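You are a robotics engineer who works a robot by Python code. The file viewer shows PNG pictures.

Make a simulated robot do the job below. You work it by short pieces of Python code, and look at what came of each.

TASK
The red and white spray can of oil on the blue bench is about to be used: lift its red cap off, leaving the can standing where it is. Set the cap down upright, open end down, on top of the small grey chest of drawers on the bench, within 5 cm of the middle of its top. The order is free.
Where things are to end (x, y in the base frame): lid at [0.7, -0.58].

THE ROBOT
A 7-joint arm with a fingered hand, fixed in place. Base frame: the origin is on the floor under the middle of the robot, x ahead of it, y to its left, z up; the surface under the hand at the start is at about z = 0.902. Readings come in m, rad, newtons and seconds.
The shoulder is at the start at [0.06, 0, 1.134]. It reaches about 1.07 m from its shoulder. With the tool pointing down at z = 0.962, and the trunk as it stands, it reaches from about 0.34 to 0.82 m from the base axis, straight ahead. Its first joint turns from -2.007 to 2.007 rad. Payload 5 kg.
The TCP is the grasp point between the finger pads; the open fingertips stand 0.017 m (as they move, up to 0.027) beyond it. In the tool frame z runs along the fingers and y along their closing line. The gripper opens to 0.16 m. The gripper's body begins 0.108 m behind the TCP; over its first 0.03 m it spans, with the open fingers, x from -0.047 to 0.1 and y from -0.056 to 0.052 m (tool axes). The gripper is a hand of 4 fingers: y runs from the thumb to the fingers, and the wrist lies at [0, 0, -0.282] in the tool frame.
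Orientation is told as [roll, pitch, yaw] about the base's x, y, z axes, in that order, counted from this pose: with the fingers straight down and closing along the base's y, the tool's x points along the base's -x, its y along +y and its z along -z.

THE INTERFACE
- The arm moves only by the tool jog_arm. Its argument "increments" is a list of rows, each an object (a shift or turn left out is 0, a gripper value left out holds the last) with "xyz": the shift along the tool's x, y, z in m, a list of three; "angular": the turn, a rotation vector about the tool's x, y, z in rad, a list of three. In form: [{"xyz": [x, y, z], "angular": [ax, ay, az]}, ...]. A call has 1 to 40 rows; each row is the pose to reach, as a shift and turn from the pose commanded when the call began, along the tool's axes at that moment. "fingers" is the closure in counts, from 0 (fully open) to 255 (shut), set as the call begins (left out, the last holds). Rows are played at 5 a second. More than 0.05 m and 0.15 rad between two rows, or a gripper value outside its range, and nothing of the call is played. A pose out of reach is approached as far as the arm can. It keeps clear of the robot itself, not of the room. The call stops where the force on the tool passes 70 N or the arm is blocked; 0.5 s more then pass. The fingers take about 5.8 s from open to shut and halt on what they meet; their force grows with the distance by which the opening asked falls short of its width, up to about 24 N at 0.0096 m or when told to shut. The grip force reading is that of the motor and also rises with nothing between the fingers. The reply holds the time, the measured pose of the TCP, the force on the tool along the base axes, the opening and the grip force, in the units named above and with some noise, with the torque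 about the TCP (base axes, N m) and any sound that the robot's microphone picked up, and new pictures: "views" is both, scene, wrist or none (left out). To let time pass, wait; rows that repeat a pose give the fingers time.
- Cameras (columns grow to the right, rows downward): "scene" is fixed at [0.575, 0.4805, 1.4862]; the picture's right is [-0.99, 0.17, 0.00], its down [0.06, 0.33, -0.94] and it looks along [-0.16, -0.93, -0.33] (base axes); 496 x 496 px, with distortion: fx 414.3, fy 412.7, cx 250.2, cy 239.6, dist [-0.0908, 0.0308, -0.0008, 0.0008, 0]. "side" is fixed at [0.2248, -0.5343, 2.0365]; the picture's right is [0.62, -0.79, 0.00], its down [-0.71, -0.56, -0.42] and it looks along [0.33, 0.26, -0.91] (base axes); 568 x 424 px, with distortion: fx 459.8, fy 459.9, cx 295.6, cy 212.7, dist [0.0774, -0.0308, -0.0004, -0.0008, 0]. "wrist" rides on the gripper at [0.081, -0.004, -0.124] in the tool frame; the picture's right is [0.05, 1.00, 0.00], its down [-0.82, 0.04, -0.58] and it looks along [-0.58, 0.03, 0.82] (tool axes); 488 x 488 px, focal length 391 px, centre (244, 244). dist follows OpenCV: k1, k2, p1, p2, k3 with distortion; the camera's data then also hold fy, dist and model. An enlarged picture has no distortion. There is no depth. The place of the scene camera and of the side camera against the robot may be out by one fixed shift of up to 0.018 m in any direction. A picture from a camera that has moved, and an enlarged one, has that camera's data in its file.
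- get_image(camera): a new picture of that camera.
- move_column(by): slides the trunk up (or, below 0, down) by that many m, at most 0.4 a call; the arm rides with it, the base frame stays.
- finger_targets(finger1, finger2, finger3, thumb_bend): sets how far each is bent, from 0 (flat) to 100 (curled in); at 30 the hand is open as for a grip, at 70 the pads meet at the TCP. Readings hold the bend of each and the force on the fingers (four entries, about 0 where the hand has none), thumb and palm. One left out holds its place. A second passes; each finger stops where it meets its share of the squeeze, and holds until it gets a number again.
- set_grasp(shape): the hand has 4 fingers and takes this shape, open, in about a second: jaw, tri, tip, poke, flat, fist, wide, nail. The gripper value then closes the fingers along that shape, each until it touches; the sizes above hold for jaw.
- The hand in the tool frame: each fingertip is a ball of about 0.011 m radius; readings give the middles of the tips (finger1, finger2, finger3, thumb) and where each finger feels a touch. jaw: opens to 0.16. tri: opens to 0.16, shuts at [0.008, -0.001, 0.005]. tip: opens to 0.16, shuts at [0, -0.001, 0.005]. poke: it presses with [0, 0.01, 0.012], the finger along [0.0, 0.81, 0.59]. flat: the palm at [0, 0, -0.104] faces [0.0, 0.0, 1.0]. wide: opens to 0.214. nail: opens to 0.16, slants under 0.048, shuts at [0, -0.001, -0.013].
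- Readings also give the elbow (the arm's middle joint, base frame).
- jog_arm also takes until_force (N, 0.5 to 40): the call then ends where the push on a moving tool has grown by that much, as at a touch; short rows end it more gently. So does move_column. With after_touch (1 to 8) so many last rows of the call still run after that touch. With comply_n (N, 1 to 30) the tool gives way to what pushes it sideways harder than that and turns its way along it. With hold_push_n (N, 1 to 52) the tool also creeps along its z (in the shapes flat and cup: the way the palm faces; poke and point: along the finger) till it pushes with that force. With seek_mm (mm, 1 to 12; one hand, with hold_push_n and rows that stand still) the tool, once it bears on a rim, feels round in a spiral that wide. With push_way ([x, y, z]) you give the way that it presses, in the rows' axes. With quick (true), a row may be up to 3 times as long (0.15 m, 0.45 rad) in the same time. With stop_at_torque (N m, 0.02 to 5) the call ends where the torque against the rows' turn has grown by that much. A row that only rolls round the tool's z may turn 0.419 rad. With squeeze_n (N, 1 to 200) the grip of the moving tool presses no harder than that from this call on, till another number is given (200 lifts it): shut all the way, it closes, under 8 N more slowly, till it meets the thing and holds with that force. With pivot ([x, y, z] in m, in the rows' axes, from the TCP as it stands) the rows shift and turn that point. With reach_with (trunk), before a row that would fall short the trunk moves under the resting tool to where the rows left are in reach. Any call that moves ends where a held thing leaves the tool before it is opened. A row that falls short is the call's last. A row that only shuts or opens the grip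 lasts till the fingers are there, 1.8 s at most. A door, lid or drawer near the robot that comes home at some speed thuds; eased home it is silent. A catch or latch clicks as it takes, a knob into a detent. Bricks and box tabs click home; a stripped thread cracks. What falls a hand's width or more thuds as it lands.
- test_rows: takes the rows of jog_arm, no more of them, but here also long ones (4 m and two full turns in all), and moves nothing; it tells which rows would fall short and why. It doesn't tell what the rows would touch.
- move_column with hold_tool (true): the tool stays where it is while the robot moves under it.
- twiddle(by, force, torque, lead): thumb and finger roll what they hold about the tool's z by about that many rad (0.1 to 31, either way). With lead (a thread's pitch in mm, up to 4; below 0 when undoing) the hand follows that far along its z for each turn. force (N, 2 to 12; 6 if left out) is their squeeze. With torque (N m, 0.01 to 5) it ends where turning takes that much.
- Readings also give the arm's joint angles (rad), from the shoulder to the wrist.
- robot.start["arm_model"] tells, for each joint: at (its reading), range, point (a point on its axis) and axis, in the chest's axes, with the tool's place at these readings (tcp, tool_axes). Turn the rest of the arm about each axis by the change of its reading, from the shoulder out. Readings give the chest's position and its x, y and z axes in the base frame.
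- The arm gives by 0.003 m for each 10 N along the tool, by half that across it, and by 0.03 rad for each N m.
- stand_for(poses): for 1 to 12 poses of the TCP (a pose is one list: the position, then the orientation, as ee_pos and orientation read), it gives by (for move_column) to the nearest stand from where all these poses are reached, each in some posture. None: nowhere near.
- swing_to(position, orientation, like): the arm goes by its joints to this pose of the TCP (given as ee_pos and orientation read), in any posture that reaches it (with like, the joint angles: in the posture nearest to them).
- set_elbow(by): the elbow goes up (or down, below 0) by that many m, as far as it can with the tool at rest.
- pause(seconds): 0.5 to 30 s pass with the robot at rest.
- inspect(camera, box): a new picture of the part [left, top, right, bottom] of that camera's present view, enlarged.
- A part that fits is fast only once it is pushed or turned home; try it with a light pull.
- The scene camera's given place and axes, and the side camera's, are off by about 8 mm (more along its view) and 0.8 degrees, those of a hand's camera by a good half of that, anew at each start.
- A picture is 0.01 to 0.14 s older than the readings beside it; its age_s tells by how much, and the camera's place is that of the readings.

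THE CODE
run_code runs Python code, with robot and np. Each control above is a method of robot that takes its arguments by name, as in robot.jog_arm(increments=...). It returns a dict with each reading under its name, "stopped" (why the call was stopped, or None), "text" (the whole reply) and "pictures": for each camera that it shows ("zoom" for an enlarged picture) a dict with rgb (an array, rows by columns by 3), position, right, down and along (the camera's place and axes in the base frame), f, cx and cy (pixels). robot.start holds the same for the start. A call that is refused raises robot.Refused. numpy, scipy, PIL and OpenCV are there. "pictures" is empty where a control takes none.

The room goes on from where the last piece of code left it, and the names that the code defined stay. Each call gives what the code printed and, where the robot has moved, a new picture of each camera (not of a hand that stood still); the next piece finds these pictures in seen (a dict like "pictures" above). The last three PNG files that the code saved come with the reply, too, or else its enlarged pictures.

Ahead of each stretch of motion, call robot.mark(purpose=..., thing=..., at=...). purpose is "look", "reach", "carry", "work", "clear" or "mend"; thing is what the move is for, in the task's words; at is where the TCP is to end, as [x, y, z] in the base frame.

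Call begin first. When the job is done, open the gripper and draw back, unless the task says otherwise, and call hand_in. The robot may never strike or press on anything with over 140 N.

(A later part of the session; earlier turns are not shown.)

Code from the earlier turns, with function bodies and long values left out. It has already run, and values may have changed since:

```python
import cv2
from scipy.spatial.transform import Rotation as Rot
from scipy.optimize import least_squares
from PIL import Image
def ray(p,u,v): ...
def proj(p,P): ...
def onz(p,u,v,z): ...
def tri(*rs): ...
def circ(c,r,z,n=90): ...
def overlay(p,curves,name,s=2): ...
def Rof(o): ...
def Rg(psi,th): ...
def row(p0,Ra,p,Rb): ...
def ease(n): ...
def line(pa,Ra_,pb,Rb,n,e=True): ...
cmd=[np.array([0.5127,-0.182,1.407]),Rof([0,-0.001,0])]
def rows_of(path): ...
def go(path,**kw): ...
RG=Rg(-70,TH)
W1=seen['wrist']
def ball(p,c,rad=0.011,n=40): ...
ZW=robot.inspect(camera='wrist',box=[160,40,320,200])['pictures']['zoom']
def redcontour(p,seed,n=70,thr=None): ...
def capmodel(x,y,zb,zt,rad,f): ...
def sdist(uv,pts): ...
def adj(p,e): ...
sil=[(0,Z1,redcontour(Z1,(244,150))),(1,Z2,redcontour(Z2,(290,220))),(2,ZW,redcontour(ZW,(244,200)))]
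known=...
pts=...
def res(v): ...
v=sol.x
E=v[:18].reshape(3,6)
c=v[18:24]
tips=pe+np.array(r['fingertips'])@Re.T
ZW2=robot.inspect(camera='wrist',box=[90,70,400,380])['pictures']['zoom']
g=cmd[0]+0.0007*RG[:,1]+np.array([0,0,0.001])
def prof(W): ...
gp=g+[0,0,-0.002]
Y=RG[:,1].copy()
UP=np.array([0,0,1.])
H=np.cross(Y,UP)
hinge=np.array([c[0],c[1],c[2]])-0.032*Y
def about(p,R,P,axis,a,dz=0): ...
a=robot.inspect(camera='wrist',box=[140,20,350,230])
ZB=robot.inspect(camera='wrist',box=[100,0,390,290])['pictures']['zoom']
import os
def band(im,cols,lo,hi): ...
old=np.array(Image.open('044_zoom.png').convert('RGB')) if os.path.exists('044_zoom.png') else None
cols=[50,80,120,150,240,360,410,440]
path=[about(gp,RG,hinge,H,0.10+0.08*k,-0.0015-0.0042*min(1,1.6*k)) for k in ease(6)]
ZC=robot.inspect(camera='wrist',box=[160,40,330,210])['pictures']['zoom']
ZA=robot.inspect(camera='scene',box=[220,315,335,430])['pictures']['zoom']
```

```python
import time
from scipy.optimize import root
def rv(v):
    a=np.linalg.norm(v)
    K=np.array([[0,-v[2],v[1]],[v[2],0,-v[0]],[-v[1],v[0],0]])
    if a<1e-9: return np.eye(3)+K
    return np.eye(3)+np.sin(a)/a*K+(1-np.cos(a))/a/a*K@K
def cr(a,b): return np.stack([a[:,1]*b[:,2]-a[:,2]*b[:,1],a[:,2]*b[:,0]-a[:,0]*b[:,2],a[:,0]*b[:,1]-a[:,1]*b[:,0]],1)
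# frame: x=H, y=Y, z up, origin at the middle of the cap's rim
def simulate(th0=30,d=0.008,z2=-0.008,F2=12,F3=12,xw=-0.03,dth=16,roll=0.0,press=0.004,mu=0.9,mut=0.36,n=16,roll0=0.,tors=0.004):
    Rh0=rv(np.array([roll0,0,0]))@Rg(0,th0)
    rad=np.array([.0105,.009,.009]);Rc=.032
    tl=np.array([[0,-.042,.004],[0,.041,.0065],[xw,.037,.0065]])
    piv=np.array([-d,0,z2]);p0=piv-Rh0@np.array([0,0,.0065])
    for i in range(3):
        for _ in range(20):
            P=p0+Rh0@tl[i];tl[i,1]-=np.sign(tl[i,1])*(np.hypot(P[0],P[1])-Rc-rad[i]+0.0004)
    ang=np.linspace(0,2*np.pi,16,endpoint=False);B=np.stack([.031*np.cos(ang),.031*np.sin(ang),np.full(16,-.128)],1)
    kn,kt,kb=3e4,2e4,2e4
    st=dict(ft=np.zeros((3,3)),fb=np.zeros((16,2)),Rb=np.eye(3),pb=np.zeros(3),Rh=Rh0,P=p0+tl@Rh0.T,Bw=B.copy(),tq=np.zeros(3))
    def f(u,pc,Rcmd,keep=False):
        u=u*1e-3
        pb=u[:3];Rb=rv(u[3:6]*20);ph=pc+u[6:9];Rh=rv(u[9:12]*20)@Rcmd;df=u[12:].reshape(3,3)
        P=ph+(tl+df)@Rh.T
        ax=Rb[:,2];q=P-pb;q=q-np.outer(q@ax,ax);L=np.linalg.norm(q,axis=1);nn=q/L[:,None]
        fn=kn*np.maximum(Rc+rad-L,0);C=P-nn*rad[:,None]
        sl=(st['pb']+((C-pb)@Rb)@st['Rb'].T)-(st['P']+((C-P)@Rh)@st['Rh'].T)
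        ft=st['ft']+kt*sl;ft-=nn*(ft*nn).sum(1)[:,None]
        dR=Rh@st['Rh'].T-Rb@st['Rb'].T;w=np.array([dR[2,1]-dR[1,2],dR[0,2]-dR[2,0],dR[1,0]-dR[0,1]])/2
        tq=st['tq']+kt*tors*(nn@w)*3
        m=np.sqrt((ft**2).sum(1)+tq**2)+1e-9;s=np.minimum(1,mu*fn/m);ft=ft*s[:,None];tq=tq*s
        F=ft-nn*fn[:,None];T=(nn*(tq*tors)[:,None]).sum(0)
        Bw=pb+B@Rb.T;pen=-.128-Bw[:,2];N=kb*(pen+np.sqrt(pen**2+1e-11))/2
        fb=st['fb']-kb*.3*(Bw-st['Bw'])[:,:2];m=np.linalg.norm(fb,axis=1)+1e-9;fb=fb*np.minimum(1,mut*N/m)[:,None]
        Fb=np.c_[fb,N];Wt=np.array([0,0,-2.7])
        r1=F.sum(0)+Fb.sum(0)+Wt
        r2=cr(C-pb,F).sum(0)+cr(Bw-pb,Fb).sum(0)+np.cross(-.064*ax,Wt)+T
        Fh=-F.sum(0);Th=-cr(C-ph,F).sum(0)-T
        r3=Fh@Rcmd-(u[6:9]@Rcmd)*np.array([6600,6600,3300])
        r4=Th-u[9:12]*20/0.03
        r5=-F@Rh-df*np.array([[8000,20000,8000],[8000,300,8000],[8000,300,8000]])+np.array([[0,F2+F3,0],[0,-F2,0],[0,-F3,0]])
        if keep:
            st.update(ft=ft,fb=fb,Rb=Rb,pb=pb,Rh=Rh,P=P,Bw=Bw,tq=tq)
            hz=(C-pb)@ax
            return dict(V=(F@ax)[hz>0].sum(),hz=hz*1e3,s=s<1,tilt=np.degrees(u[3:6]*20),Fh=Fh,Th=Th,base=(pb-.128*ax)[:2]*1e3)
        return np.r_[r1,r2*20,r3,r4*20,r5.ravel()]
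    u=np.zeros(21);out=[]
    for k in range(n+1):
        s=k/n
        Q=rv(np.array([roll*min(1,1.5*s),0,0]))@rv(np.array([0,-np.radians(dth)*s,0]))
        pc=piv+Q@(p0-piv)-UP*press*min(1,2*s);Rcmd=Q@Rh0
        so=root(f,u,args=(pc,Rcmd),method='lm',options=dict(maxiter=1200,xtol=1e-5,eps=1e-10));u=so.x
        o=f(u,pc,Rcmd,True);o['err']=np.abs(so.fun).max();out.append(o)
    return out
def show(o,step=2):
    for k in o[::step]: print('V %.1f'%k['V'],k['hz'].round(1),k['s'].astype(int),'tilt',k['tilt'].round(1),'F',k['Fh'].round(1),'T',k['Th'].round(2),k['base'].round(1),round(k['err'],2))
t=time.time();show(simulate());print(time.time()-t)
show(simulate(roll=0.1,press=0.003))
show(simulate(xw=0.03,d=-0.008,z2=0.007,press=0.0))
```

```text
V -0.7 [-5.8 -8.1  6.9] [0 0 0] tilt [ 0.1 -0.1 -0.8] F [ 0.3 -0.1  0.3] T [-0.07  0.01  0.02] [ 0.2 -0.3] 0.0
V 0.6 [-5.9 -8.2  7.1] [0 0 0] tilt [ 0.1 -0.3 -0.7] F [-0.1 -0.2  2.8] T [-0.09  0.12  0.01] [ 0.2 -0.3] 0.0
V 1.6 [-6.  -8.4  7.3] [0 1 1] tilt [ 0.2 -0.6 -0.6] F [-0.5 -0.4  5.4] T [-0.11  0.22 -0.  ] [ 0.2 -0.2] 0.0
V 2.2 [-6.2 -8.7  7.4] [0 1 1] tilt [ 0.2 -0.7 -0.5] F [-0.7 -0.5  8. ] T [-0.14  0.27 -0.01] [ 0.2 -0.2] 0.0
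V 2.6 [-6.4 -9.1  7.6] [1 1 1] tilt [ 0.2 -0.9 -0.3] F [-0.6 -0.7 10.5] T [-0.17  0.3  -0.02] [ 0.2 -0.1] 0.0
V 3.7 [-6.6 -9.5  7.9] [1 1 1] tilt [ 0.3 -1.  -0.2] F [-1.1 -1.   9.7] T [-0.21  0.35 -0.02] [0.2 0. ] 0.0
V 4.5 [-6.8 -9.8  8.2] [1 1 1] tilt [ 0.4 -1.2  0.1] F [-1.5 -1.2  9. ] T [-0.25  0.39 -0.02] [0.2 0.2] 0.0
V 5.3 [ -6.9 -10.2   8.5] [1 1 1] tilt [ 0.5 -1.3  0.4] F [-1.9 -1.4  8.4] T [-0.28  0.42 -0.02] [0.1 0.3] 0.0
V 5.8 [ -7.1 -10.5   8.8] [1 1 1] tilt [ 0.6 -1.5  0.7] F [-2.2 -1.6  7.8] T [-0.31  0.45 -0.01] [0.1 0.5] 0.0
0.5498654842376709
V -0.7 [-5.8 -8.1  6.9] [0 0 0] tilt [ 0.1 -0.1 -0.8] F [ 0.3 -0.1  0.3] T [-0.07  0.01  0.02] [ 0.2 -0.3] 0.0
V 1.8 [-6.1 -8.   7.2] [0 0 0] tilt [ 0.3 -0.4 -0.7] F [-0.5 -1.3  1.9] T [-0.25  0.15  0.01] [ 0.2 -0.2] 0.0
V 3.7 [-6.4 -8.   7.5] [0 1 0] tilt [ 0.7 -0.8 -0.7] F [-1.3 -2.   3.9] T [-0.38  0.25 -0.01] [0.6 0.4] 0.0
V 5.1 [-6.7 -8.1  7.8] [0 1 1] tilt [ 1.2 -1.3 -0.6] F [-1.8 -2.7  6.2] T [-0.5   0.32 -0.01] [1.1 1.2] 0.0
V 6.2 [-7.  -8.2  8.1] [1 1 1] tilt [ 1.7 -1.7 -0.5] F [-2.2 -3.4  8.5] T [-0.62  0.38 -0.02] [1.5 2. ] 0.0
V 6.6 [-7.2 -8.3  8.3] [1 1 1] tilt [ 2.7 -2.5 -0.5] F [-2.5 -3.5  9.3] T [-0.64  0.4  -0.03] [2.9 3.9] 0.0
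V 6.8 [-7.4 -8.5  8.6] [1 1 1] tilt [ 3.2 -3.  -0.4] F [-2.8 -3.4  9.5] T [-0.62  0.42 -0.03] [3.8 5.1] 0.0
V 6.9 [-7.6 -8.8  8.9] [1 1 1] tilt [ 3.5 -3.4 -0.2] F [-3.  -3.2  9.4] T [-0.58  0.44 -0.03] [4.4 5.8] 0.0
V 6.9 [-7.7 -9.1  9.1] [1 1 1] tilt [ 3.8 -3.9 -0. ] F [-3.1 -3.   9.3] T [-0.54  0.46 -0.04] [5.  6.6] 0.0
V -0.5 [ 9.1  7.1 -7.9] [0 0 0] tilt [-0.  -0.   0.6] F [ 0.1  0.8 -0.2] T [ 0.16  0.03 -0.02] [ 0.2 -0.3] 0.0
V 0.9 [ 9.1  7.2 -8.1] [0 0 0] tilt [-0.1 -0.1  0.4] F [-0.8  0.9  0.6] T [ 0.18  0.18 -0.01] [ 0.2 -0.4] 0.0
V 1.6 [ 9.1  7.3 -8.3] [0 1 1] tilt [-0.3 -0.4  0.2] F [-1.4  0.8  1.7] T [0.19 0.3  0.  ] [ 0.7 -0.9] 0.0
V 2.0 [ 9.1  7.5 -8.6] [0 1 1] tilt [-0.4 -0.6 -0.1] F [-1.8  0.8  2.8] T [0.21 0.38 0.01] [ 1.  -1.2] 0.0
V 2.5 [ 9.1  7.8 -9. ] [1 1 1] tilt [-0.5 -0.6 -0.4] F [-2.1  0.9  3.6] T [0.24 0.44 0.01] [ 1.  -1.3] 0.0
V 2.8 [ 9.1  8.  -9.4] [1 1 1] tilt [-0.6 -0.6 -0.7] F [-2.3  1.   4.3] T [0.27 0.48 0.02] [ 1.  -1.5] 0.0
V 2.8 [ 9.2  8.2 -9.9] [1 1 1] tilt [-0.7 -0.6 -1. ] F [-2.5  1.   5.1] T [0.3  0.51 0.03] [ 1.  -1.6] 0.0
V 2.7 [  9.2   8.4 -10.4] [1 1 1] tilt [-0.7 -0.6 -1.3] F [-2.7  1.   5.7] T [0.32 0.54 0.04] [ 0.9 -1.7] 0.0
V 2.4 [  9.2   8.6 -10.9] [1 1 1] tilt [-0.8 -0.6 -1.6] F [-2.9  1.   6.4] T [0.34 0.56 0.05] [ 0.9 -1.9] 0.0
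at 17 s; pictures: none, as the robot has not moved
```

```python
def sim2(xs=(0.,),Fs=(24,),th0=38,roll0=10,d=0.0,zc=0.0,dth=0,roll=10,yaw=0,press=0.006,mu=0.9,mut=0.36,n=12,tors=0.004,ky=300,pivy=-0.032):
    m_=len(xs)+1
    Rh0=rv(np.array([np.radians(roll0),0,0]))@Rg(0,th0)
    rad=np.array([.0105]+[.009]*len(xs));Rc=.032
    tl=np.array([[0,-.042,.004]]+[[x,.041,.0065] for x in xs])
    p0=np.array([-d,0,zc])-Rh0@np.array([0,0,.005]);piv=np.array([-d,pivy,zc])
    for i in range(m_):
        for _ in range(40):
            P=p0+Rh0@tl[i];tl[i,1]-=np.sign(tl[i,1])*(np.hypot(P[0],P[1])-Rc-rad[i]+0.0004)
    ang=np.linspace(0,2*np.pi,16,endpoint=False);B=np.stack([.031*np.cos(ang),.031*np.sin(ang),np.full(16,-.128)],1)
    kn,kt,kb=3e4,2e4,2e4
    K=np.array([[8000,20000,8000]]+[[8000,ky,8000]]*len(xs));Fa=np.array([[0,sum(Fs),0]]+[[0,-F,0] for F in Fs])
    st=dict(ft=np.zeros((m_,3)),fb=np.zeros((16,2)),Rb=np.eye(3),pb=np.zeros(3),Rh=Rh0,P=p0+tl@Rh0.T,Bw=B.copy(),tq=np.zeros(m_))
    def f(u,pc,Rcmd,keep=False):
        u=u*1e-3
        pb=u[:3];Rb=rv(u[3:6]*20);ph=pc+u[6:9];Rh=rv(u[9:12]*20)@Rcmd;df=u[12:].reshape(m_,3)
        P=ph+(tl+df)@Rh.T
        ax=Rb[:,2];q=P-pb;q=q-np.outer(q@ax,ax);L=np.linalg.norm(q,axis=1);nn=q/L[:,None]
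        fn=kn*np.maximum(Rc+rad-L,0);C=P-nn*rad[:,None]
        sl=(st['pb']+((C-pb)@Rb)@st['Rb'].T)-(st['P']+((C-P)@Rh)@st['Rh'].T)
        ft=st['ft']+kt*sl;ft-=nn*(ft*nn).sum(1)[:,None]
        dR=Rh@st['Rh'].T-Rb@st['Rb'].T;w=np.array([dR[2,1]-dR[1,2],dR[0,2]-dR[2,0],dR[1,0]-dR[0,1]])/2
        tq=st['tq']+kt*tors*(nn@w)*3
        m=np.sqrt((ft**2).sum(1)+tq**2)+1e-9;s=np.minimum(1,mu*fn/m);ft=ft*s[:,None];tq=tq*s
        F=ft-nn*fn[:,None];T=(nn*(tq*tors)[:,None]).sum(0)
        Bw=pb+B@Rb.T;pen=-.128-Bw[:,2];N=kb*(pen+np.sqrt(pen**2+1e-11))/2
        fb=st['fb']-kb*.3*(Bw-st['Bw'])[:,:2];m=np.linalg.norm(fb,axis=1)+1e-9;fb=fb*np.minimum(1,mut*N/m)[:,None]
        Fb=np.c_[fb,N];Wt=np.array([0,0,-2.7])
        r1=F.sum(0)+Fb.sum(0)+Wt
        r2=cr(C-pb,F).sum(0)+cr(Bw-pb,Fb).sum(0)+np.array([.064*2.7*ax[1],-.064*2.7*ax[0],0])+T
        Fh=-F.sum(0);Th=-cr(C-ph,F).sum(0)-T
        r3=Fh@Rcmd-(u[6:9]@Rcmd)*np.array([6600,6600,3300])
        r4=Th-u[9:12]*20/0.03
        r5=-F@Rh-df*K+Fa
        if keep:
            st.update(ft=ft,fb=fb,Rb=Rb,pb=pb,Rh=Rh,P=P,Bw=Bw,tq=tq)
            hz=(C-pb)@ax
            return dict(V=(F@ax)[hz>0].sum(),hz=hz*1e3,s=s<1,tilt=np.degrees(u[3:6]*20),Fh=Fh,Th=Th,base=(pb-.128*ax)[:2]*1e3,fn=fn)
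        return np.r_[r1,r2*20,r3,r4*20,r5.ravel()]
    u=np.zeros(12+3*m_);out=[]
    for k in range(n+1):
        s=k/n
        Q=rv(np.radians(np.array([roll,-dth,yaw]))*s)
        pc=piv+Q@(p0-piv)-UP*press*min(1,1.3*s);Rcmd=Q@Rh0
        so=root(f,u,args=(pc,Rcmd),method='lm',options=dict(maxiter=900,xtol=1e-4,eps=1e-10));u=so.x
        o=f(u,pc,Rcmd,True);o['err']=np.abs(so.fun).max();out.append(o)
    return out
print('as just done');show(sim2(roll0=0,zc=.028,roll=10.3,press=.0077,Fs=(23,)),3)
for mu in (0.8,1.0,1.3):
  for pr in (.007,.011):
    print('S',mu,pr);show(sim2(roll0=11,roll=13,press=pr,mu=mu),4)
```

```text
as just done
V -0.0 [28.8 26.8] [0 0] tilt [ 0.1 -0.  -0.1] F [0.  0.7 0. ] T [ 0.04 -0.    0.01] [ 0. -0.] 0.0
V -3.5 [28.1 27.3] [0 0] tilt [ 0.3 -0.1 -0. ] F [ 0.3 -0.9  3.5] T [-0.3  -0.01  0.01] [0. 0.] 0.0
V -7.0 [27.5 27.7] [0 0] tilt [ 0.5 -0.1  0. ] F [ 0.4 -2.4  7. ] T [-0.64 -0.02  0.02] [-0.   0.1] 0.0
V -10.6 [26.8 28.1] [0 0] tilt [ 0.8 -0.2  0.1] F [ 0.6 -4.  10.5] T [-0.97 -0.03  0.02] [-0.1  0.2] 0.0
V -9.9 [26.8 28.2] [0 0] tilt [ 3.2 -0.2 -0.1] F [ 0.1 -4.5  9.7] T [-0.99 -0.02 -0.01] [-0.1  6.4] 0.0
S 0.8 0.007
V -4.5 [-7.1  6.4] [0 0] tilt [ 0.1 -0.  -0.1] F [0.1 0.3 0.4] T [-0.05 -0.    0.01] [ 0. -0.] 0.0
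V -0.3 [-7.9  7. ] [0 0] tilt [ 1.5 -0.1 -0.1] F [ 0.1 -2.4  4. ] T [-0.5  -0.01 -0.  ] [-0.   2.2] 0.0
V 1.3 [-8.5  7.3] [0 0] tilt [ 3.9 -0.2 -0.1] F [ 0.1 -4.1  8.6] T [-0.79 -0.02 -0.  ] [-0.1  6.7] 0.0
V -0.2 [-8.3  7.1] [0 0] tilt [ 9.  -0.1 -0.2] F [ 0.  -4.   8.4] T [-0.67 -0.02 -0.01] [-0.3 17.6] 0.0
S 0.8 0.011
V -4.5 [-7.1  6.4] [0 0] tilt [ 0.1 -0.  -0.1] F [0.1 0.3 0.4] T [-0.05 -0.    0.01] [ 0. -0.] 0.0
V -0.4 [-8.2  7.1] [0 0] tilt [ 0.6 -0.2  0. ] F [ 0.6 -2.7  8. ] T [-0.63 -0.03  0.02] [-0.   0.1] 0.0
V 3.1 [-9.3  7.7] [0 0] tilt [ 1.3 -0.4  0.2] F [ 1.1 -5.6 16. ] T [-1.19 -0.07  0.04] [-0.1  0.3] 0.0
V 4.2 [-9.6  7.8] [0 0] tilt [ 4.7 -0.5 -0.2] F [ 0.2 -7.1 17. ] T [-1.32 -0.05 -0.01] [-0.3  6.9] 0.0
S 1.0 0.007
V -4.5 [-7.1  6.4] [0 0] tilt [ 0.1 -0.  -0.1] F [0.1 0.3 0.4] T [-0.05 -0.    0.01] [ 0. -0.] 0.0
V -0.3 [-7.9  7. ] [0 0] tilt [ 1.5 -0.1 -0.1] F [ 0.1 -2.4  4. ] T [-0.5  -0.01 -0.  ] [-0.   2.2] 0.0
V 1.3 [-8.5  7.3] [0 0] tilt [ 3.9 -0.2 -0.1] F [ 0.1 -4.1  8.6] T [-0.79 -0.02 -0.  ] [-0.1  6.7] 0.0
V -0.2 [-8.3  7.1] [0 0] tilt [ 9.  -0.1 -0.2] F [ 0.  -4.   8.4] T [-0.67 -0.02 -0.01] [-0.3 17.6] 0.0
S 1.0 0.011
V -4.5 [-7.1  6.4] [0 0] tilt [ 0.1 -0.  -0.1] F [0.1 0.3 0.4] T [-0.05 -0.    0.01] [ 0. -0.] 0.0
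V -0.4 [-8.2  7.1] [0 0] tilt [ 0.6 -0.2  0. ] F [ 0.6 -2.7  8. ] T [-0.63 -0.03  0.02] [-0.   0.1] 0.0
V 3.1 [-9.3  7.7] [0 0] tilt [ 1.3 -0.4  0.2] F [ 1.1 -5.6 16. ] T [-1.19 -0.07  0.04] [-0.1  0.3] 0.0
V 4.2 [-9.6  7.8] [0 0] tilt [ 4.7 -0.5 -0.2] F [ 0.2 -7.1 17. ] T [-1.32 -0.05 -0.01] [-0.3  6.9] 0.0
S 1.3 0.007
V -4.5 [-7.1  6.4] [0 0] tilt [ 0.1 -0.  -0.1] F [0.1 0.3 0.4] T [-0.05 -0.    0.01] [ 0. -0.] 0.0
V -0.3 [-7.9  7. ] [0 0] tilt [ 1.5 -0.1 -0.1] F [ 0.1 -2.4  4. ] T [-0.5  -0.01 -0.  ] [-0.   2.2] 0.0
V 1.3 [-8.5  7.3] [0 0] tilt [ 3.9 -0.2 -0.1] F [ 0.1 -4.1  8.6] T [-0.79 -0.02 -0.  ] [-0.1  6.7] 0.0
V -0.2 [-8.3  7.1] [0 0] tilt [ 9.  -0.1 -0.2] F [ 0.  -4.   8.4] T [-0.67 -0.02 -0.01] [-0.3 17.6] 0.0
S 1.3 0.011
V -4.5 [-7.1  6.4] [0 0] tilt [ 0.1 -0.  -0.1] F [0.1 0.3 0.4] T [-0.05 -0.    0.01] [ 0. -0.] 0.0
V -0.4 [-8.2  7.1] [0 0] tilt [ 0.6 -0.2  0. ] F [ 0.6 -2.7  8. ] T [-0.63 -0.03  0.02] [-0.   0.1] 0.0
V 3.1 [-9.3  7.7] [0 0] tilt [ 1.3 -0.4  0.2] F [ 1.1 -5.6 16. ] T [-1.19 -0.07  0.04] [-0.1  0.3] 0.0
V 4.2 [-9.6  7.8] [0 0] tilt [ 4.7 -0.5 -0.2] F [ 0.2 -7.1 17. ] T [-1.32 -0.05 -0.01] [-0.3  6.9] 0.0
at 17 s; pictures: none, as the robot has not moved
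```

```python
import multiprocessing as mp
print(mp.cpu_count())
names=['th0','roll0','d','zc','dth','roll','yaw','press']
sig=np.array([5,3,.003,.0015,4,2.5,4,.0015])
def score(x,cfg):
    try: o=sim2(**cfg,**dict(zip(names,x)),n=6,pivy=0.)
    except Exception: return -99
    sg=np.sign(o[0]['hz']);best=-50;pen=0
    if sg.min()==sg.max(): return -50
    for k in o:
        pen=max(pen,2*max(0,4.5-(k['hz']*sg).min())+max(0,np.hypot(*k['tilt'][:2])-5)+10*(k['err']>.3))
        best=max(best,k['V']-pen)
    return best-0.01*(abs(x[4])+abs(x[5])+abs(x[6]))
def opt(cfg,x,T,seed=0):
    rng=np.random.default_rng(seed);x=np.array(x,float);b=score(x,cfg);t=time.time();n=0
    while time.time()-t<T:
        y=x+sig*rng.normal(size=8)*(rng.random(8)<.5)*rng.choice([.4,1]);s=score(y,cfg);n+=1
        if s>b: x,b=y,s
    return x,b,n
cfgs={'T23':(dict(xs=(0,-.03),Fs=(12,12)),[28,2,.008,-.007,18,6,0,.004]),
      'T123':(dict(xs=(.03,0,-.03),Fs=(8,8,8)),[25,8,0,0,15,8,0,.006])}
best={}
for k,(cfg,x) in cfgs.items():
    best[k]=opt(cfg,x,22);print(k,best[k]);show(sim2(**cfg,**dict(zip(names,best[k][0])),pivy=0.),3)
```

```text
2
T23 (array([25.9428, -0.8285,  0.0073, -0.0067, 17.7223, 10.8848, -2.7322,
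        0.0079]), np.float64(9.91750302300192), 105)
V -0.3 [-5.2 -8.7  4.5] [0 0 0] tilt [ 0.1 -0.1 -0.8] F [ 0.4 -0.1  0.2] T [-0.05  0.01  0.02] [ 0.1 -0.4] 0.0
V 4.9 [-6.1 -8.6  5.2] [0 1 0] tilt [ 0.5 -0.7 -1.2] F [-1.1 -2.8  6.2] T [-0.5   0.28  0.03] [ 0.3 -0.3] 0.0
V 8.2 [-7.3 -8.6  6.2] [1 1 1] tilt [ 1.  -1.2 -1.2] F [-1.7 -5.1 12.3] T [-0.87  0.41  0.03] [ 0.5 -0. ] 0.0
V 9.8 [-9.6 -8.7  7.4] [1 1 1] tilt [ 1.3 -1.6 -0.9] F [-1.9 -6.6 17.4] T [-1.14  0.46  0.02] [0.4 0.2] 0.0
V 10.2 [-11.   -9.    8.2] [1 1 1] tilt [ 3.3 -2.7 -0.7] F [-3.1 -6.8 18. ] T [-1.17  0.51 -0.02] [2.  4.1] 0.0
T123 (array([14.953 ,  8.6617, -0.0011,  0.0003,  9.9627, 11.0087, -3.5248,
        0.0073]), np.float64(12.520487681253048), 99)
V -2.5 [-4.9 -4.5  5.  10.7] [0 0 0 0] tilt [ 0.1 -0.  -0.1] F [-0.   0.5  0.3] T [-0.01  0.02  0.  ] [ 0. -0.] 0.0
V 2.9 [-5.7 -4.8  5.3 11.2] [0 1 0 0] tilt [ 0.4 -0.4 -0.6] F [-0.8 -1.7  6.6] T [-0.41  0.28  0.04] [ 0.3 -0.1] 0.0
V 7.2 [-6.4 -5.3  5.7 11.8] [0 1 1 0] tilt [ 0.8 -0.7 -1.1] F [-1.5 -3.8 13.1] T [-0.8   0.47  0.07] [ 0.6 -0.1] 0.0
V 10.1 [-7.6 -6.2  6.1 12.4] [1 1 1 0] tilt [ 1.1 -1.1 -1.5] F [-1.9 -5.7 19.1] T [-1.14  0.61  0.1 ] [ 0.7 -0.1] 0.0
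V 12.9 [-8.7 -6.8  6.4 12.8] [1 1 1 0] tilt [ 2.2 -1.8 -2.3] F [-3.1 -7.4 19.7] T [-1.36  0.74  0.06] [1.9 1.6] 0.0
at 17 s; pictures: none, as the robot has not moved
```

```python
sil.append((2,ZW2,redcontour(ZW2,(244,200))))
known+= [(2,ZW2,tips[1],(449,249),2.),(2,ZW2,tips[3],(16.5,234),3.)]
def res2(v):
    E=v[:18].reshape(3,6);c=v[18:24];X=v[24:48].reshape(-1,3);N=v[48:].reshape(2,6);out=[]
    out+=list(E[0]/[.01,.01,.013,.01,.01,.01])+list(E[1]/[.01,.01,.013,.01,.01,.01])+list(E[2]/[.0025,.0025,.004,.006,.006,.006])+list((N/[.0007,.0007,.0007,.002,.002,.002]).ravel())
    def cam(i,p): return adj(p,E[i]+(N[1] if p is ZW2 else N[0] if (p is ZW or p is W1) else 0))
    M=capmodel(*c)
    for i,p,C in sil: out+=list(sdist(proj(cam(i,p),M),C)/2.5)
    for i,p,P,uv,s in known: out+=list((proj(adj(p,E[i]),P)[0]-uv)/s)
    for j,P in enumerate(pts):
        for i,p,uv,s in P: out+=list((proj(cam(i,p),X[j])[0]-uv)/s)
        if j<4: out.append((X[j][2]-0.9025)/.003)
    return np.array(out)
sol=least_squares(res2,np.r_[v[:48],np.zeros(12)],x_scale=.01,loss='soft_l1')
v=sol.x;sd=np.sqrt(np.diag(np.linalg.inv(sol.jac.T@sol.jac)))
print(v[:18].reshape(3,6));print(v[18:24],sd[18:24]);print(v[24:].reshape(-1,3));print(sol.cost)
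E=v[:18].reshape(3,6);c=v[18:24]
for psi in (-70,-80,-90):
    Ra_=Rg(psi,27);Y_=Ra_[:,1];H_=np.cross(Y_,UP)
    pv=np.array([c[0],c[1],c[2]-.0075])+0.003*Y-0.0075*H_
    pa=pv-0.0065*Ra_[:,2]
    path=line(cmd[0],cmd[1],g,RG,2,False)+line(g,RG,pa,Ra_,4,False)
    for s in np.linspace(.2,1.2,6):
        Q=rv(np.radians(11*H_-18*Y_-3*UP)*s);path.append((pv+Q@(pa-pv)-UP*.008*min(s,1),Q@Ra_))
    print(psi,robot.test_rows(increments=rows_of(path))['text'].split('\n')[0])
```

```text
[[ 0.0043  0.0084  0.0088  0.0068 -0.0087  0.0034]
 [ 0.0029  0.0112  0.0107  0.0015  0.0034  0.0018]
 [ 0.0006 -0.0004 -0.0043 -0.0007 -0.0075 -0.0035]]
[ 0.4207 -0.1434  1.0308  1.0774  0.032   0.006 ] [0.0006 0.0007 0.0008 0.0008 0.0001 0.0008]
[[ 0.4858 -0.1533  0.9026]
 [ 0.5726 -0.06    0.9024]
 [ 0.6284 -0.1118  0.9023]
 [ 0.5415 -0.2054  0.9024]
 [ 0.7049 -0.3949  1.1805]
 [ 0.8872 -0.5769  1.181 ]
 [ 0.5216 -0.5748  1.1804]
 [ 0.7037 -0.7588  1.1792]
 [-0.0002  0.0006  0.0003]
 [-0.0014 -0.0007 -0.    ]
 [ 0.0001 -0.0006 -0.0006]
 [ 0.0009  0.0001 -0.0001]]
21.595359183424584
-70 would fall short: row 10, 11, 12 (row 10: joint 4 at its end (1 is at the shoulder); short by 0.002 m and 0.052 rad; the last pose is in reach with the trunk moved by -0.1 m; with reach_with the robot looks for a place from which the rows are in reach)
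-80 every row is in reach
-90 every row is in reach
at 17 s; pictures: scene, wrist, side
```

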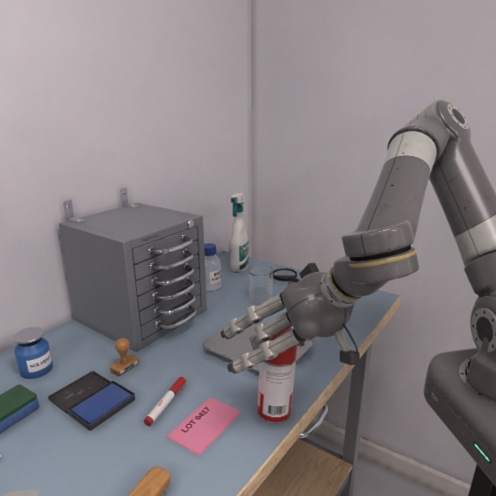

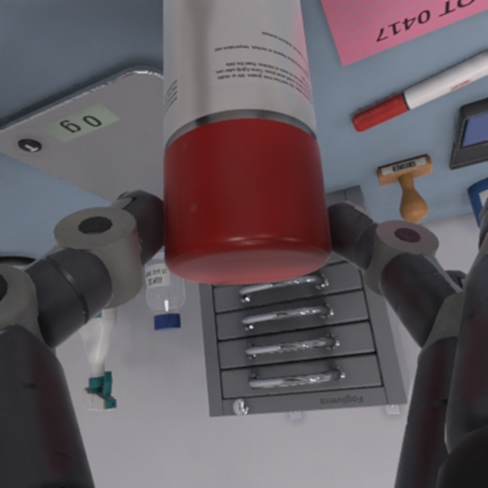

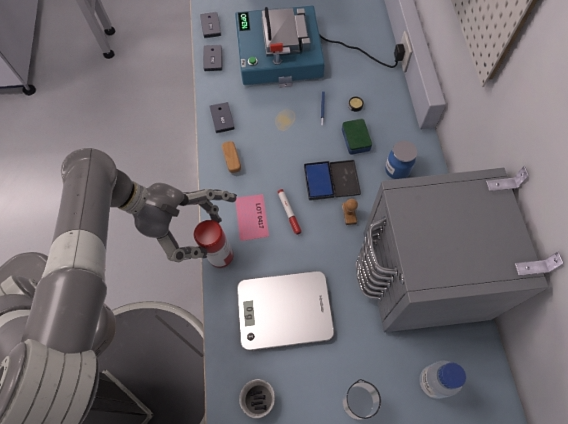

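```python
g2=g+0.0025*Y+UP*0.0007
robot.mark(purpose='work',thing='red cap of the spray can',at=g2.tolist())
r=go(line(cmd[0],cmd[1],g2,RG,6)+[(g2,RG)]*2)
ZC=robot.inspect(camera='wrist',box=[160,40,330,210])['pictures']['zoom']
print(band(ZC['rgb'],cols,150,340).T)
ZA=robot.inspect(camera='scene',box=[220,315,335,430])['pictures']['zoom']
overlay(adj(ZA,E[0]),[circ(c,c[4],.9025)],'a.png')
```

```text
time_s: 18.8
ee_pos: [0.4239, -0.1405, 1.0652]
orientation: [0.002, -0.66, -1.225]
ft_force: [0.2, -0.9, -2.4]
mean force: [-0.12, -0.37, -2.43]
ft_torque: [0.02, 0.04, -0.01]
opening: 0.0581
finger_force: 22.7
shape: tip
bend: [19.0, 56.0, 27.0, 55.0]
finger forces: [0.1, 21.5, 0.1, 0.0, 21.3, 0.0]
fingertips: [[0.0294, 0.1014, 0.0022], [0.0002, 0.0389, 0.006], [-0.0296, 0.0938, 0.0033], [-0.0002, -0.0422, 0.0039]]
touch: [-, [0.0001, 0.0324, 0.0064], -, [-0.0003, -0.0328, 0.0047]]
joint angles: [1.52, 0.716, 1.906, 2.443, -1.888, 1.815, 0.113]
elbow: [0.1096, -0.2436, 1.4353]
joints allow a turn about the tool's z of: [3.491, -3.142]
trunk travel left (down, up): [-0.743, 0.247]
chest position: [0.0011, 0.0, 1.1331]
chest axes: [[1.0, 0.0, -0.0001], [0.0, 1.0, 0.0002], [0.0001, -0.0002, 1.0]]
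stopped None cmd [ 0.4228 -0.1394  1.0642]
[[ 50.   80.  120.  150.  240.  360.  410.  440. ]
 [246.5 226.5 210.5 202.5 193.5 213.5 237.5 263.5]
 [269.2 251.8 236.  228.4 220.3 239.  262.5 286.1]
 [ 22.7  25.3  25.5  25.9  26.8  25.5  25.   22.6]]
at 19 s; pictures: scene, wrist, side, a.png
```

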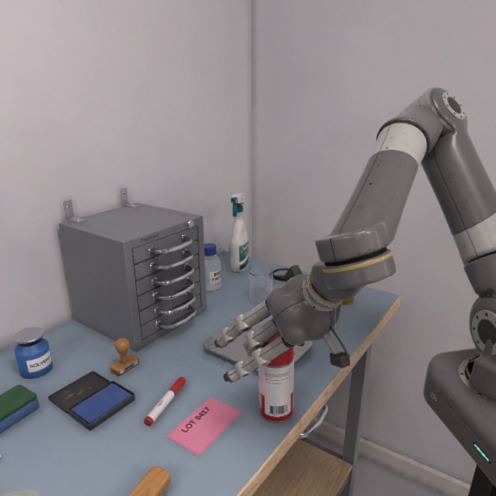

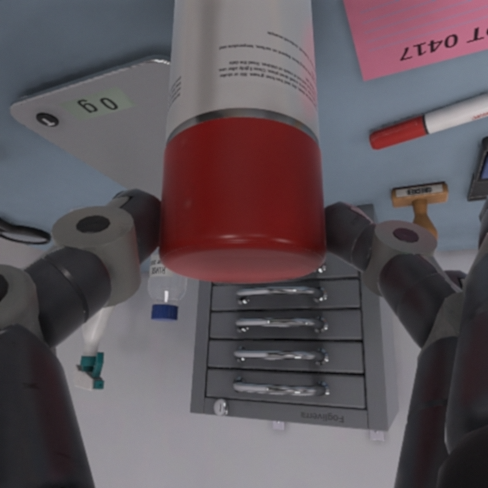

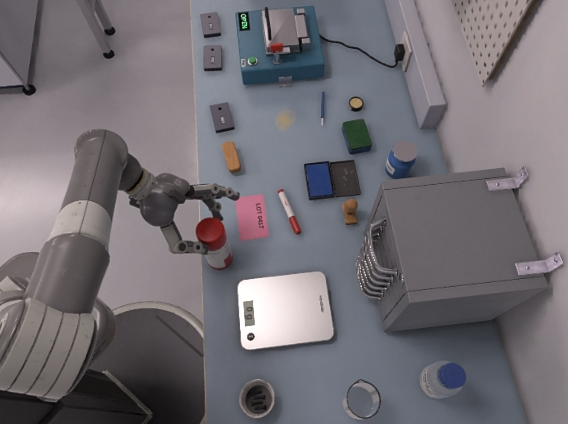

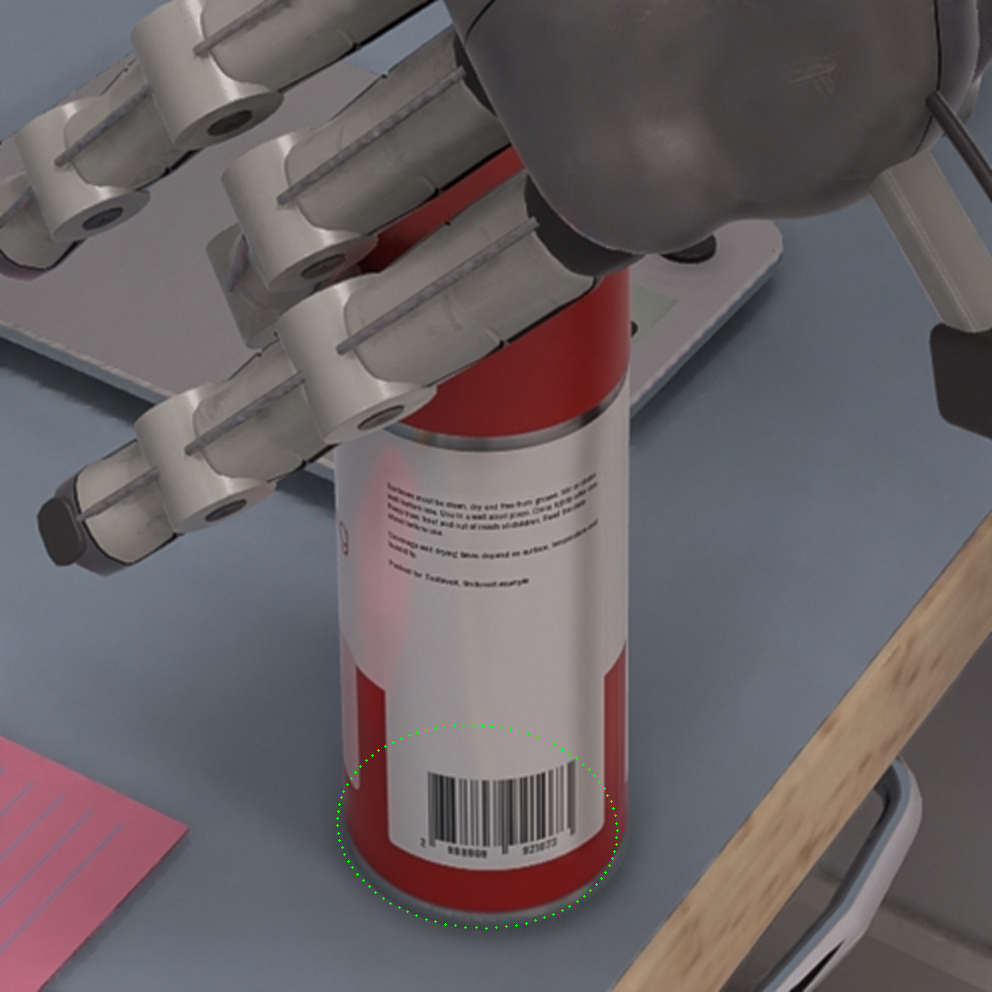

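```python
basec=np.array([0.418,-0.1435,0.9025])
ps,Rs=about(cmd[0],cmd[1],basec,H,0.024,-0.0017)
robot.mark(purpose='work',thing='spray can of oil',at=ps.tolist())
r=go(line(cmd[0],cmd[1],ps,Rs,2))
RL=Rg(-85,27);YL=RL[:,1].copy();HL=np.cross(YL,UP)
pv=np.array([basec[0],basec[1],c[2]-.0078])-0.0075*HL
pa=pv-0.0065*RL[:,2]
robot.mark(purpose='reach',thing='spray can of oil',at=pa.tolist())
r=go([(cmd[0],cmd[1])]*3+line(cmd[0],cmd[1],pa,RL,6),fingers=122)
W6=robot.inspect(camera='wrist',box=[70,60,430,420])['pictures']['zoom']
ZS3=robot.inspect(camera='side',box=[160,185,260,285])['pictures']['zoom']
ZA=robot.inspect(camera='scene',box=[220,315,335,430])['pictures']['zoom']
pe=np.array(r['ee_pos']);Re=Rof(r['orientation']);tp=pe+np.array(r['fingertips'])@Re.T
for p,i,nm in ((W6,2,'a'),(ZS3,1,'b'),(ZA,0,'c')):
    q=adj(p,E[i]);overlay(q,[circ(basec,c[4],c[2]),circ(basec,c[4],.9025),ball(q,tp[1],.01),ball(q,tp[3],.012)],nm+'.png')
```

```text
time_s: 19.8
ee_pos: [0.4196, -0.1403, 1.0629]
orientation: [0.029, -0.66, -1.241]
ft_force: [-1.1, -1.4, 0.2]
ft_torque: [0.01, 0.03, -0.01]
opening: 0.0581
finger_force: 23.1
shape: tip
bend: [19.0, 56.0, 27.0, 55.0]
finger forces: [0.0, 21.7, 0.0, 0.0, 22.0, 0.0]
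fingertips: [[0.0294, 0.1014, 0.0022], [0.0002, 0.0389, 0.006], [-0.0296, 0.0938, 0.0033], [-0.0002, -0.0428, 0.0044]]
touch: [-, [0.001, 0.0324, 0.006], -, [-0.0001, -0.0336, 0.0044]]
joint angles: [1.543, 0.73, 1.927, 2.463, -1.899, 1.81, 0.134]
elbow: [0.1025, -0.2464, 1.4306]
joints allow a turn about the tool's z of: [3.491, -3.142]
trunk travel left (down, up): [-0.743, 0.247]
chest position: [0.001, 0.0, 1.1332]
chest axes: [[1.0, 0.0, 0.0], [0.0, 1.0, 0.0002], [0.0, -0.0002, 1.0]]
stopped None cmd [ 0.4191 -0.1407  1.0626]
time_s: 22.9
ee_pos: [0.419, -0.1325, 1.0294]
orientation: [-0.001, -0.472, -1.482]
ft_force: [0.2, 0.6, 0.2]
ft_torque: [-0.01, -0.01, 0.01]
opening: 0.0832
finger_force: 0.2
shape: tip
bend: [2.0, 49.0, 2.0, 49.0]
finger forces: [0.0, 0.0, 0.0, 0.0, 0.0, 0.1]
fingertips: [[0.0302, 0.1249, -0.0151], [0.0004, 0.0523, 0.0059], [-0.03, 0.1251, -0.0155], [-0.0007, -0.0549, 0.0039]]
joint angles: [1.424, 0.81, 1.766, 2.34, -1.794, 1.848, 0.253]
elbow: [0.1381, -0.2653, 1.4072]
joints allow a turn about the tool's z of: [3.316, -3.142]
trunk travel left (down, up): [-0.743, 0.247]
chest position: [0.001, 0.0003, 1.1332]
chest axes: [[1.0, 0.0, 0.0], [0.0, 1.0, -0.0001], [0.0, 0.0001, 1.0]]
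stopped None cmd [ 0.4171 -0.1331  1.0288]
at 23 s; pictures: scene, wrist, side, a.png, b.png, c.png
```

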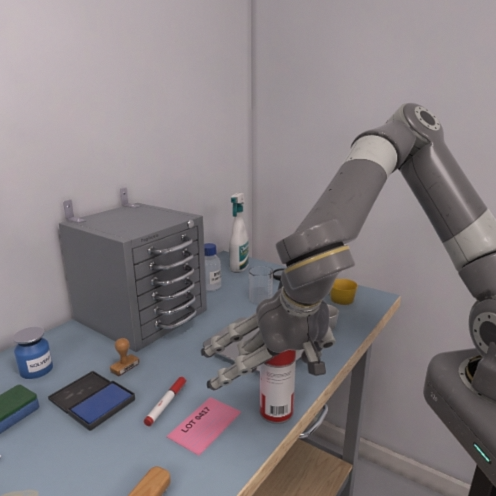

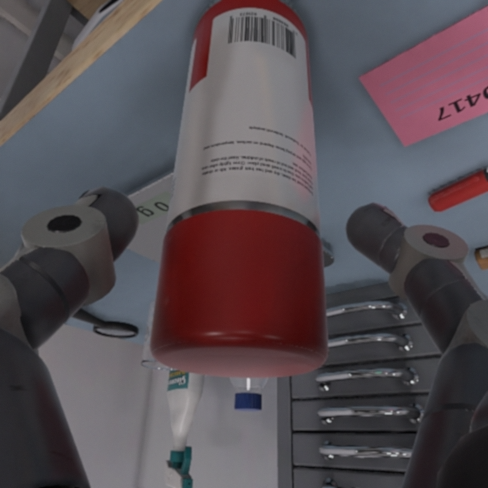

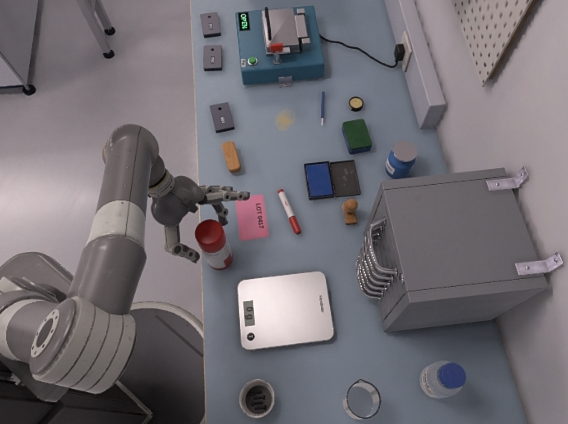

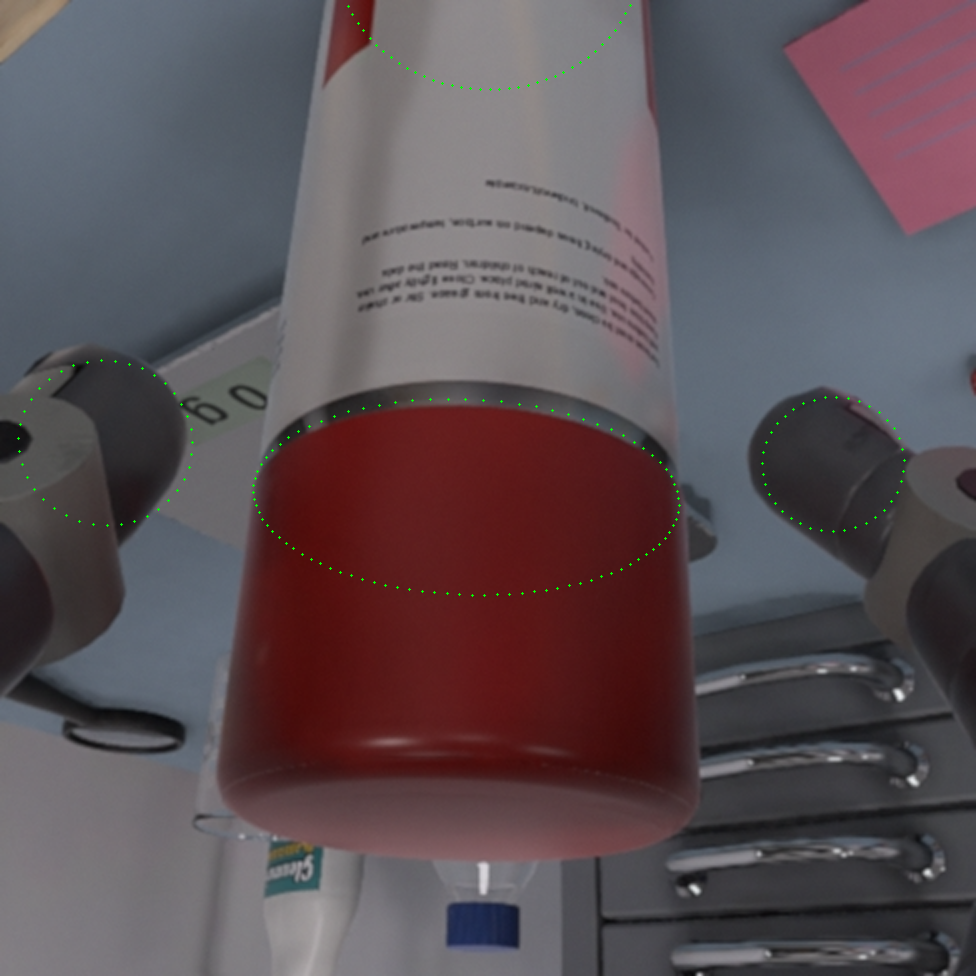

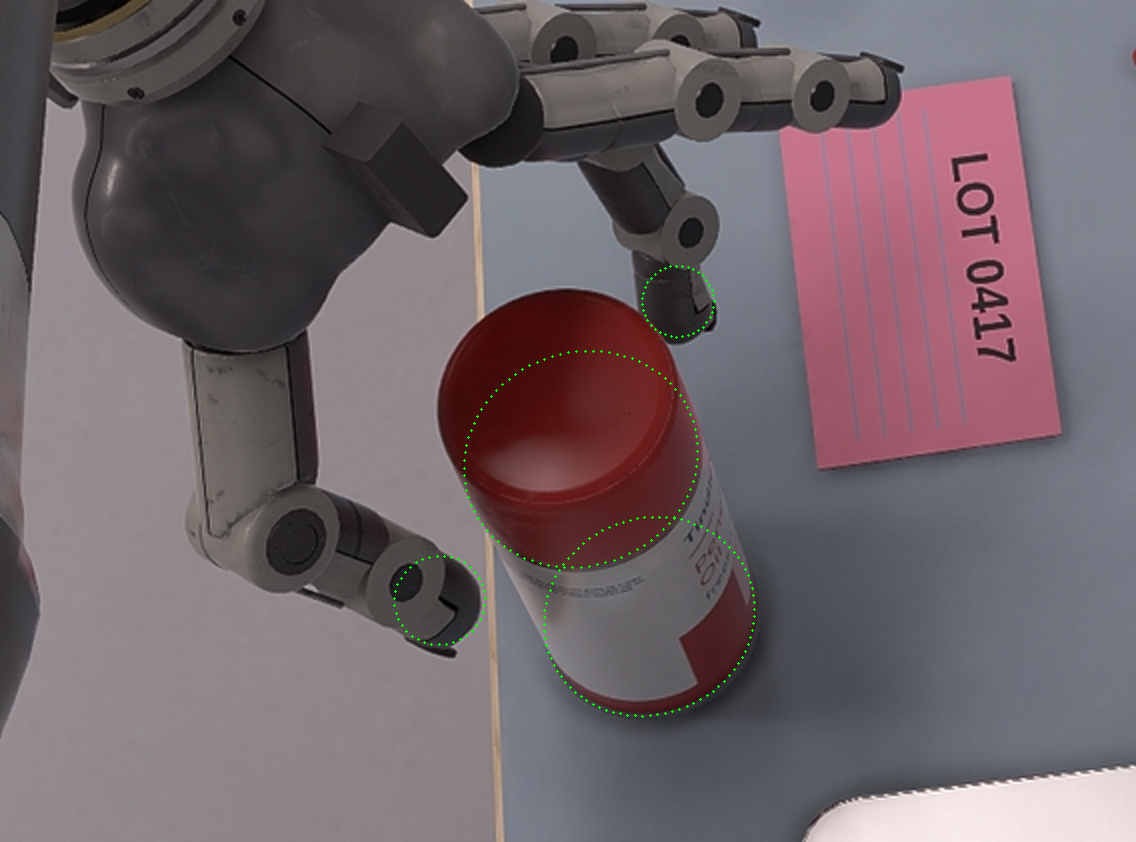

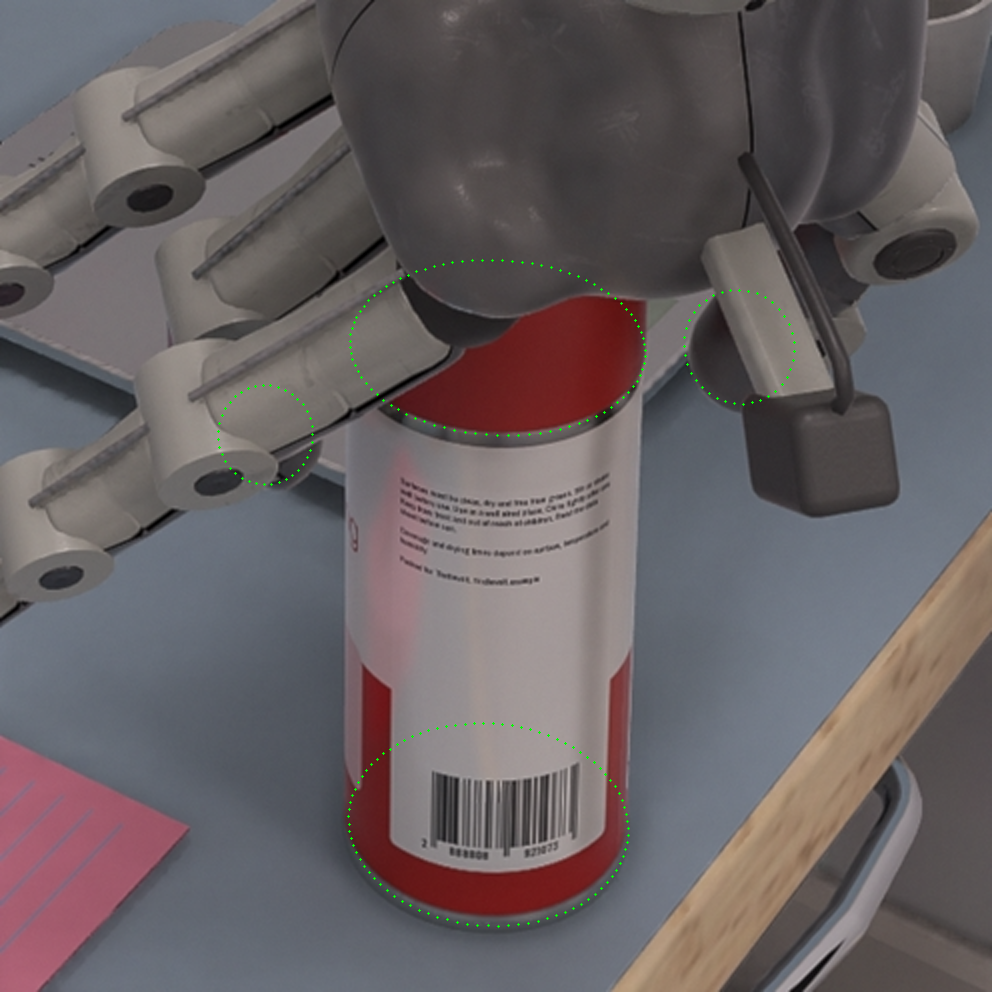

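```python
pv=pv+UP*0.0008
RL=Rg(-85,28);pa=pv-0.0065*RL[:,2]
robot.mark(purpose='reach',thing='spray can of oil',at=pa.tolist())
r=go([(pa,RL)],fingers=135,squeeze_n=200)
r=robot.finger_targets(finger2=61,finger3=62,thumb_bend=60);print(r['text'])
```

```text
time_s: 23.6
ee_pos: [0.4176, -0.1332, 1.0297]
orientation: [0.005, -0.49, -1.486]
ft_force: [0.1, 0.1, 0.7]
ft_torque: [-0.02, -0.03, 0.02]
opening: 0.0686
finger_force: 0.0
shape: tip
bend: [4.0, 54.0, 3.0, 52.0]
finger forces: [0.0, 0.7, 0.1, 0.0, 0.1, 0.1]
fingertips: [[0.0296, 0.1224, -0.0137], [-0.0006, 0.0419, 0.0059], [-0.03, 0.1219, -0.0121], [-0.0002, -0.0482, 0.0033]]
touch: [-, [-0.002, 0.0325, 0.0052], -, -]
joint angles: [1.421, 0.801, 1.766, 2.347, -1.801, 1.848, 0.265]
elbow: [0.1371, -0.2637, 1.407]
joints allow a turn about the tool's z of: [3.316, -3.142]
trunk travel left (down, up): [-0.743, 0.247]
chest position: [0.0008, 0.0001, 1.1332]
chest axes: [[1.0, 0.0, 0.0002], [0.0, 1.0, 0.0001], [-0.0002, -0.0001, 1.0]]
stopped None cmd [ 0.4171 -0.133   1.0296]
time_s: 24.9
ee_pos: [0.4173, -0.1331, 1.0315]
orientation: [0.006, -0.488, -1.488]
ft_force: [-0.4, 0.4, 3.6]
mean force: [-1.13, 0.32, 2.4]
ft_torque: [-0.04, -0.11, 0.03]
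opening: 0.1422
finger_force: 13.2
shape: fingers
bend: [0.0, 49.0, 33.0, 61.0]
finger forces: [0.0, 13.0, 0.0, 0.0, 14.2, 0.0]
fingertips: [[0.0299, 0.1251, -0.0152], [0.0004, 0.0519, 0.0079], [-0.0296, 0.0819, 0.0118], [-0.0003, -0.0279, 0.0025]]
touch: [-, [-0.002, 0.0453, 0.0086], -, [-0.0016, -0.0191, 0.0049]]
joint angles: [1.421, 0.799, 1.77, 2.347, -1.801, 1.85, 0.265]
elbow: [0.1395, -0.2628, 1.4101]
trunk travel left (down, up): [-0.743, 0.247]
chest position: [0.0008, 0.0002, 1.1332]
chest axes: [[1.0, 0.0, 0.0001], [0.0, 1.0, 0.0], [-0.0001, 0.0, 1.0]]
at 25 s; pictures: scene, wrist, side
```

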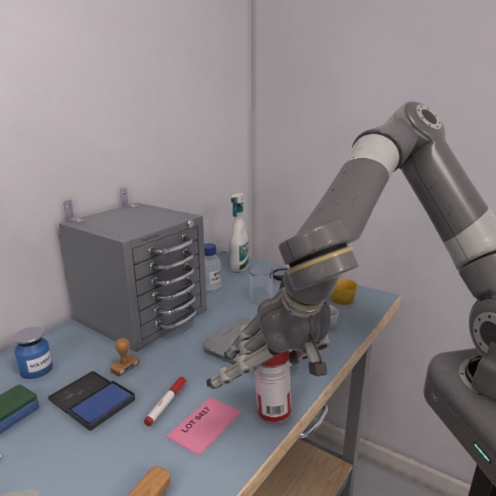

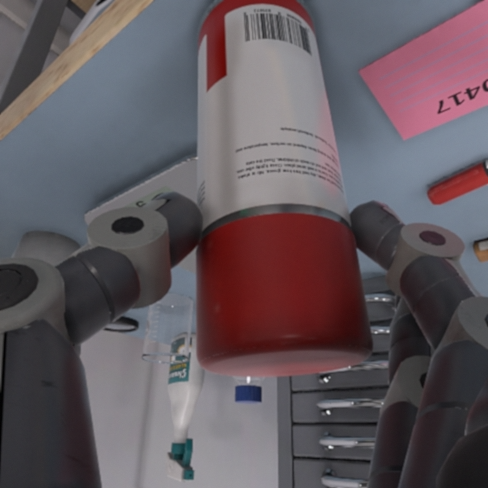

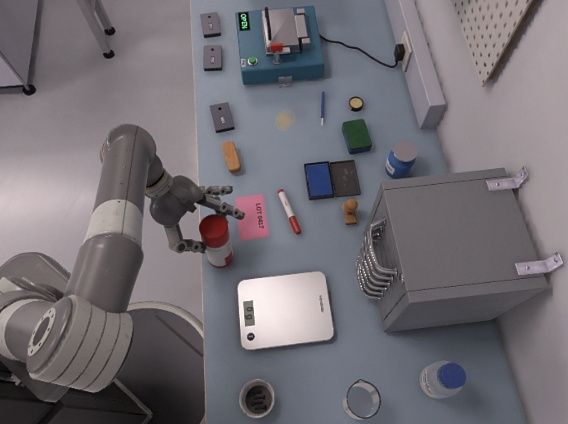

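```python
a=robot.inspect(camera='side',box=[160,175,270,285])
b=robot.inspect(camera='wrist',box=[60,60,488,488])
a=robot.inspect(camera='scene',box=[200,295,335,430])
```

```text
at 25 s; pictures: 076_zoom.png, 077_zoom.png, 078_zoom.png
```

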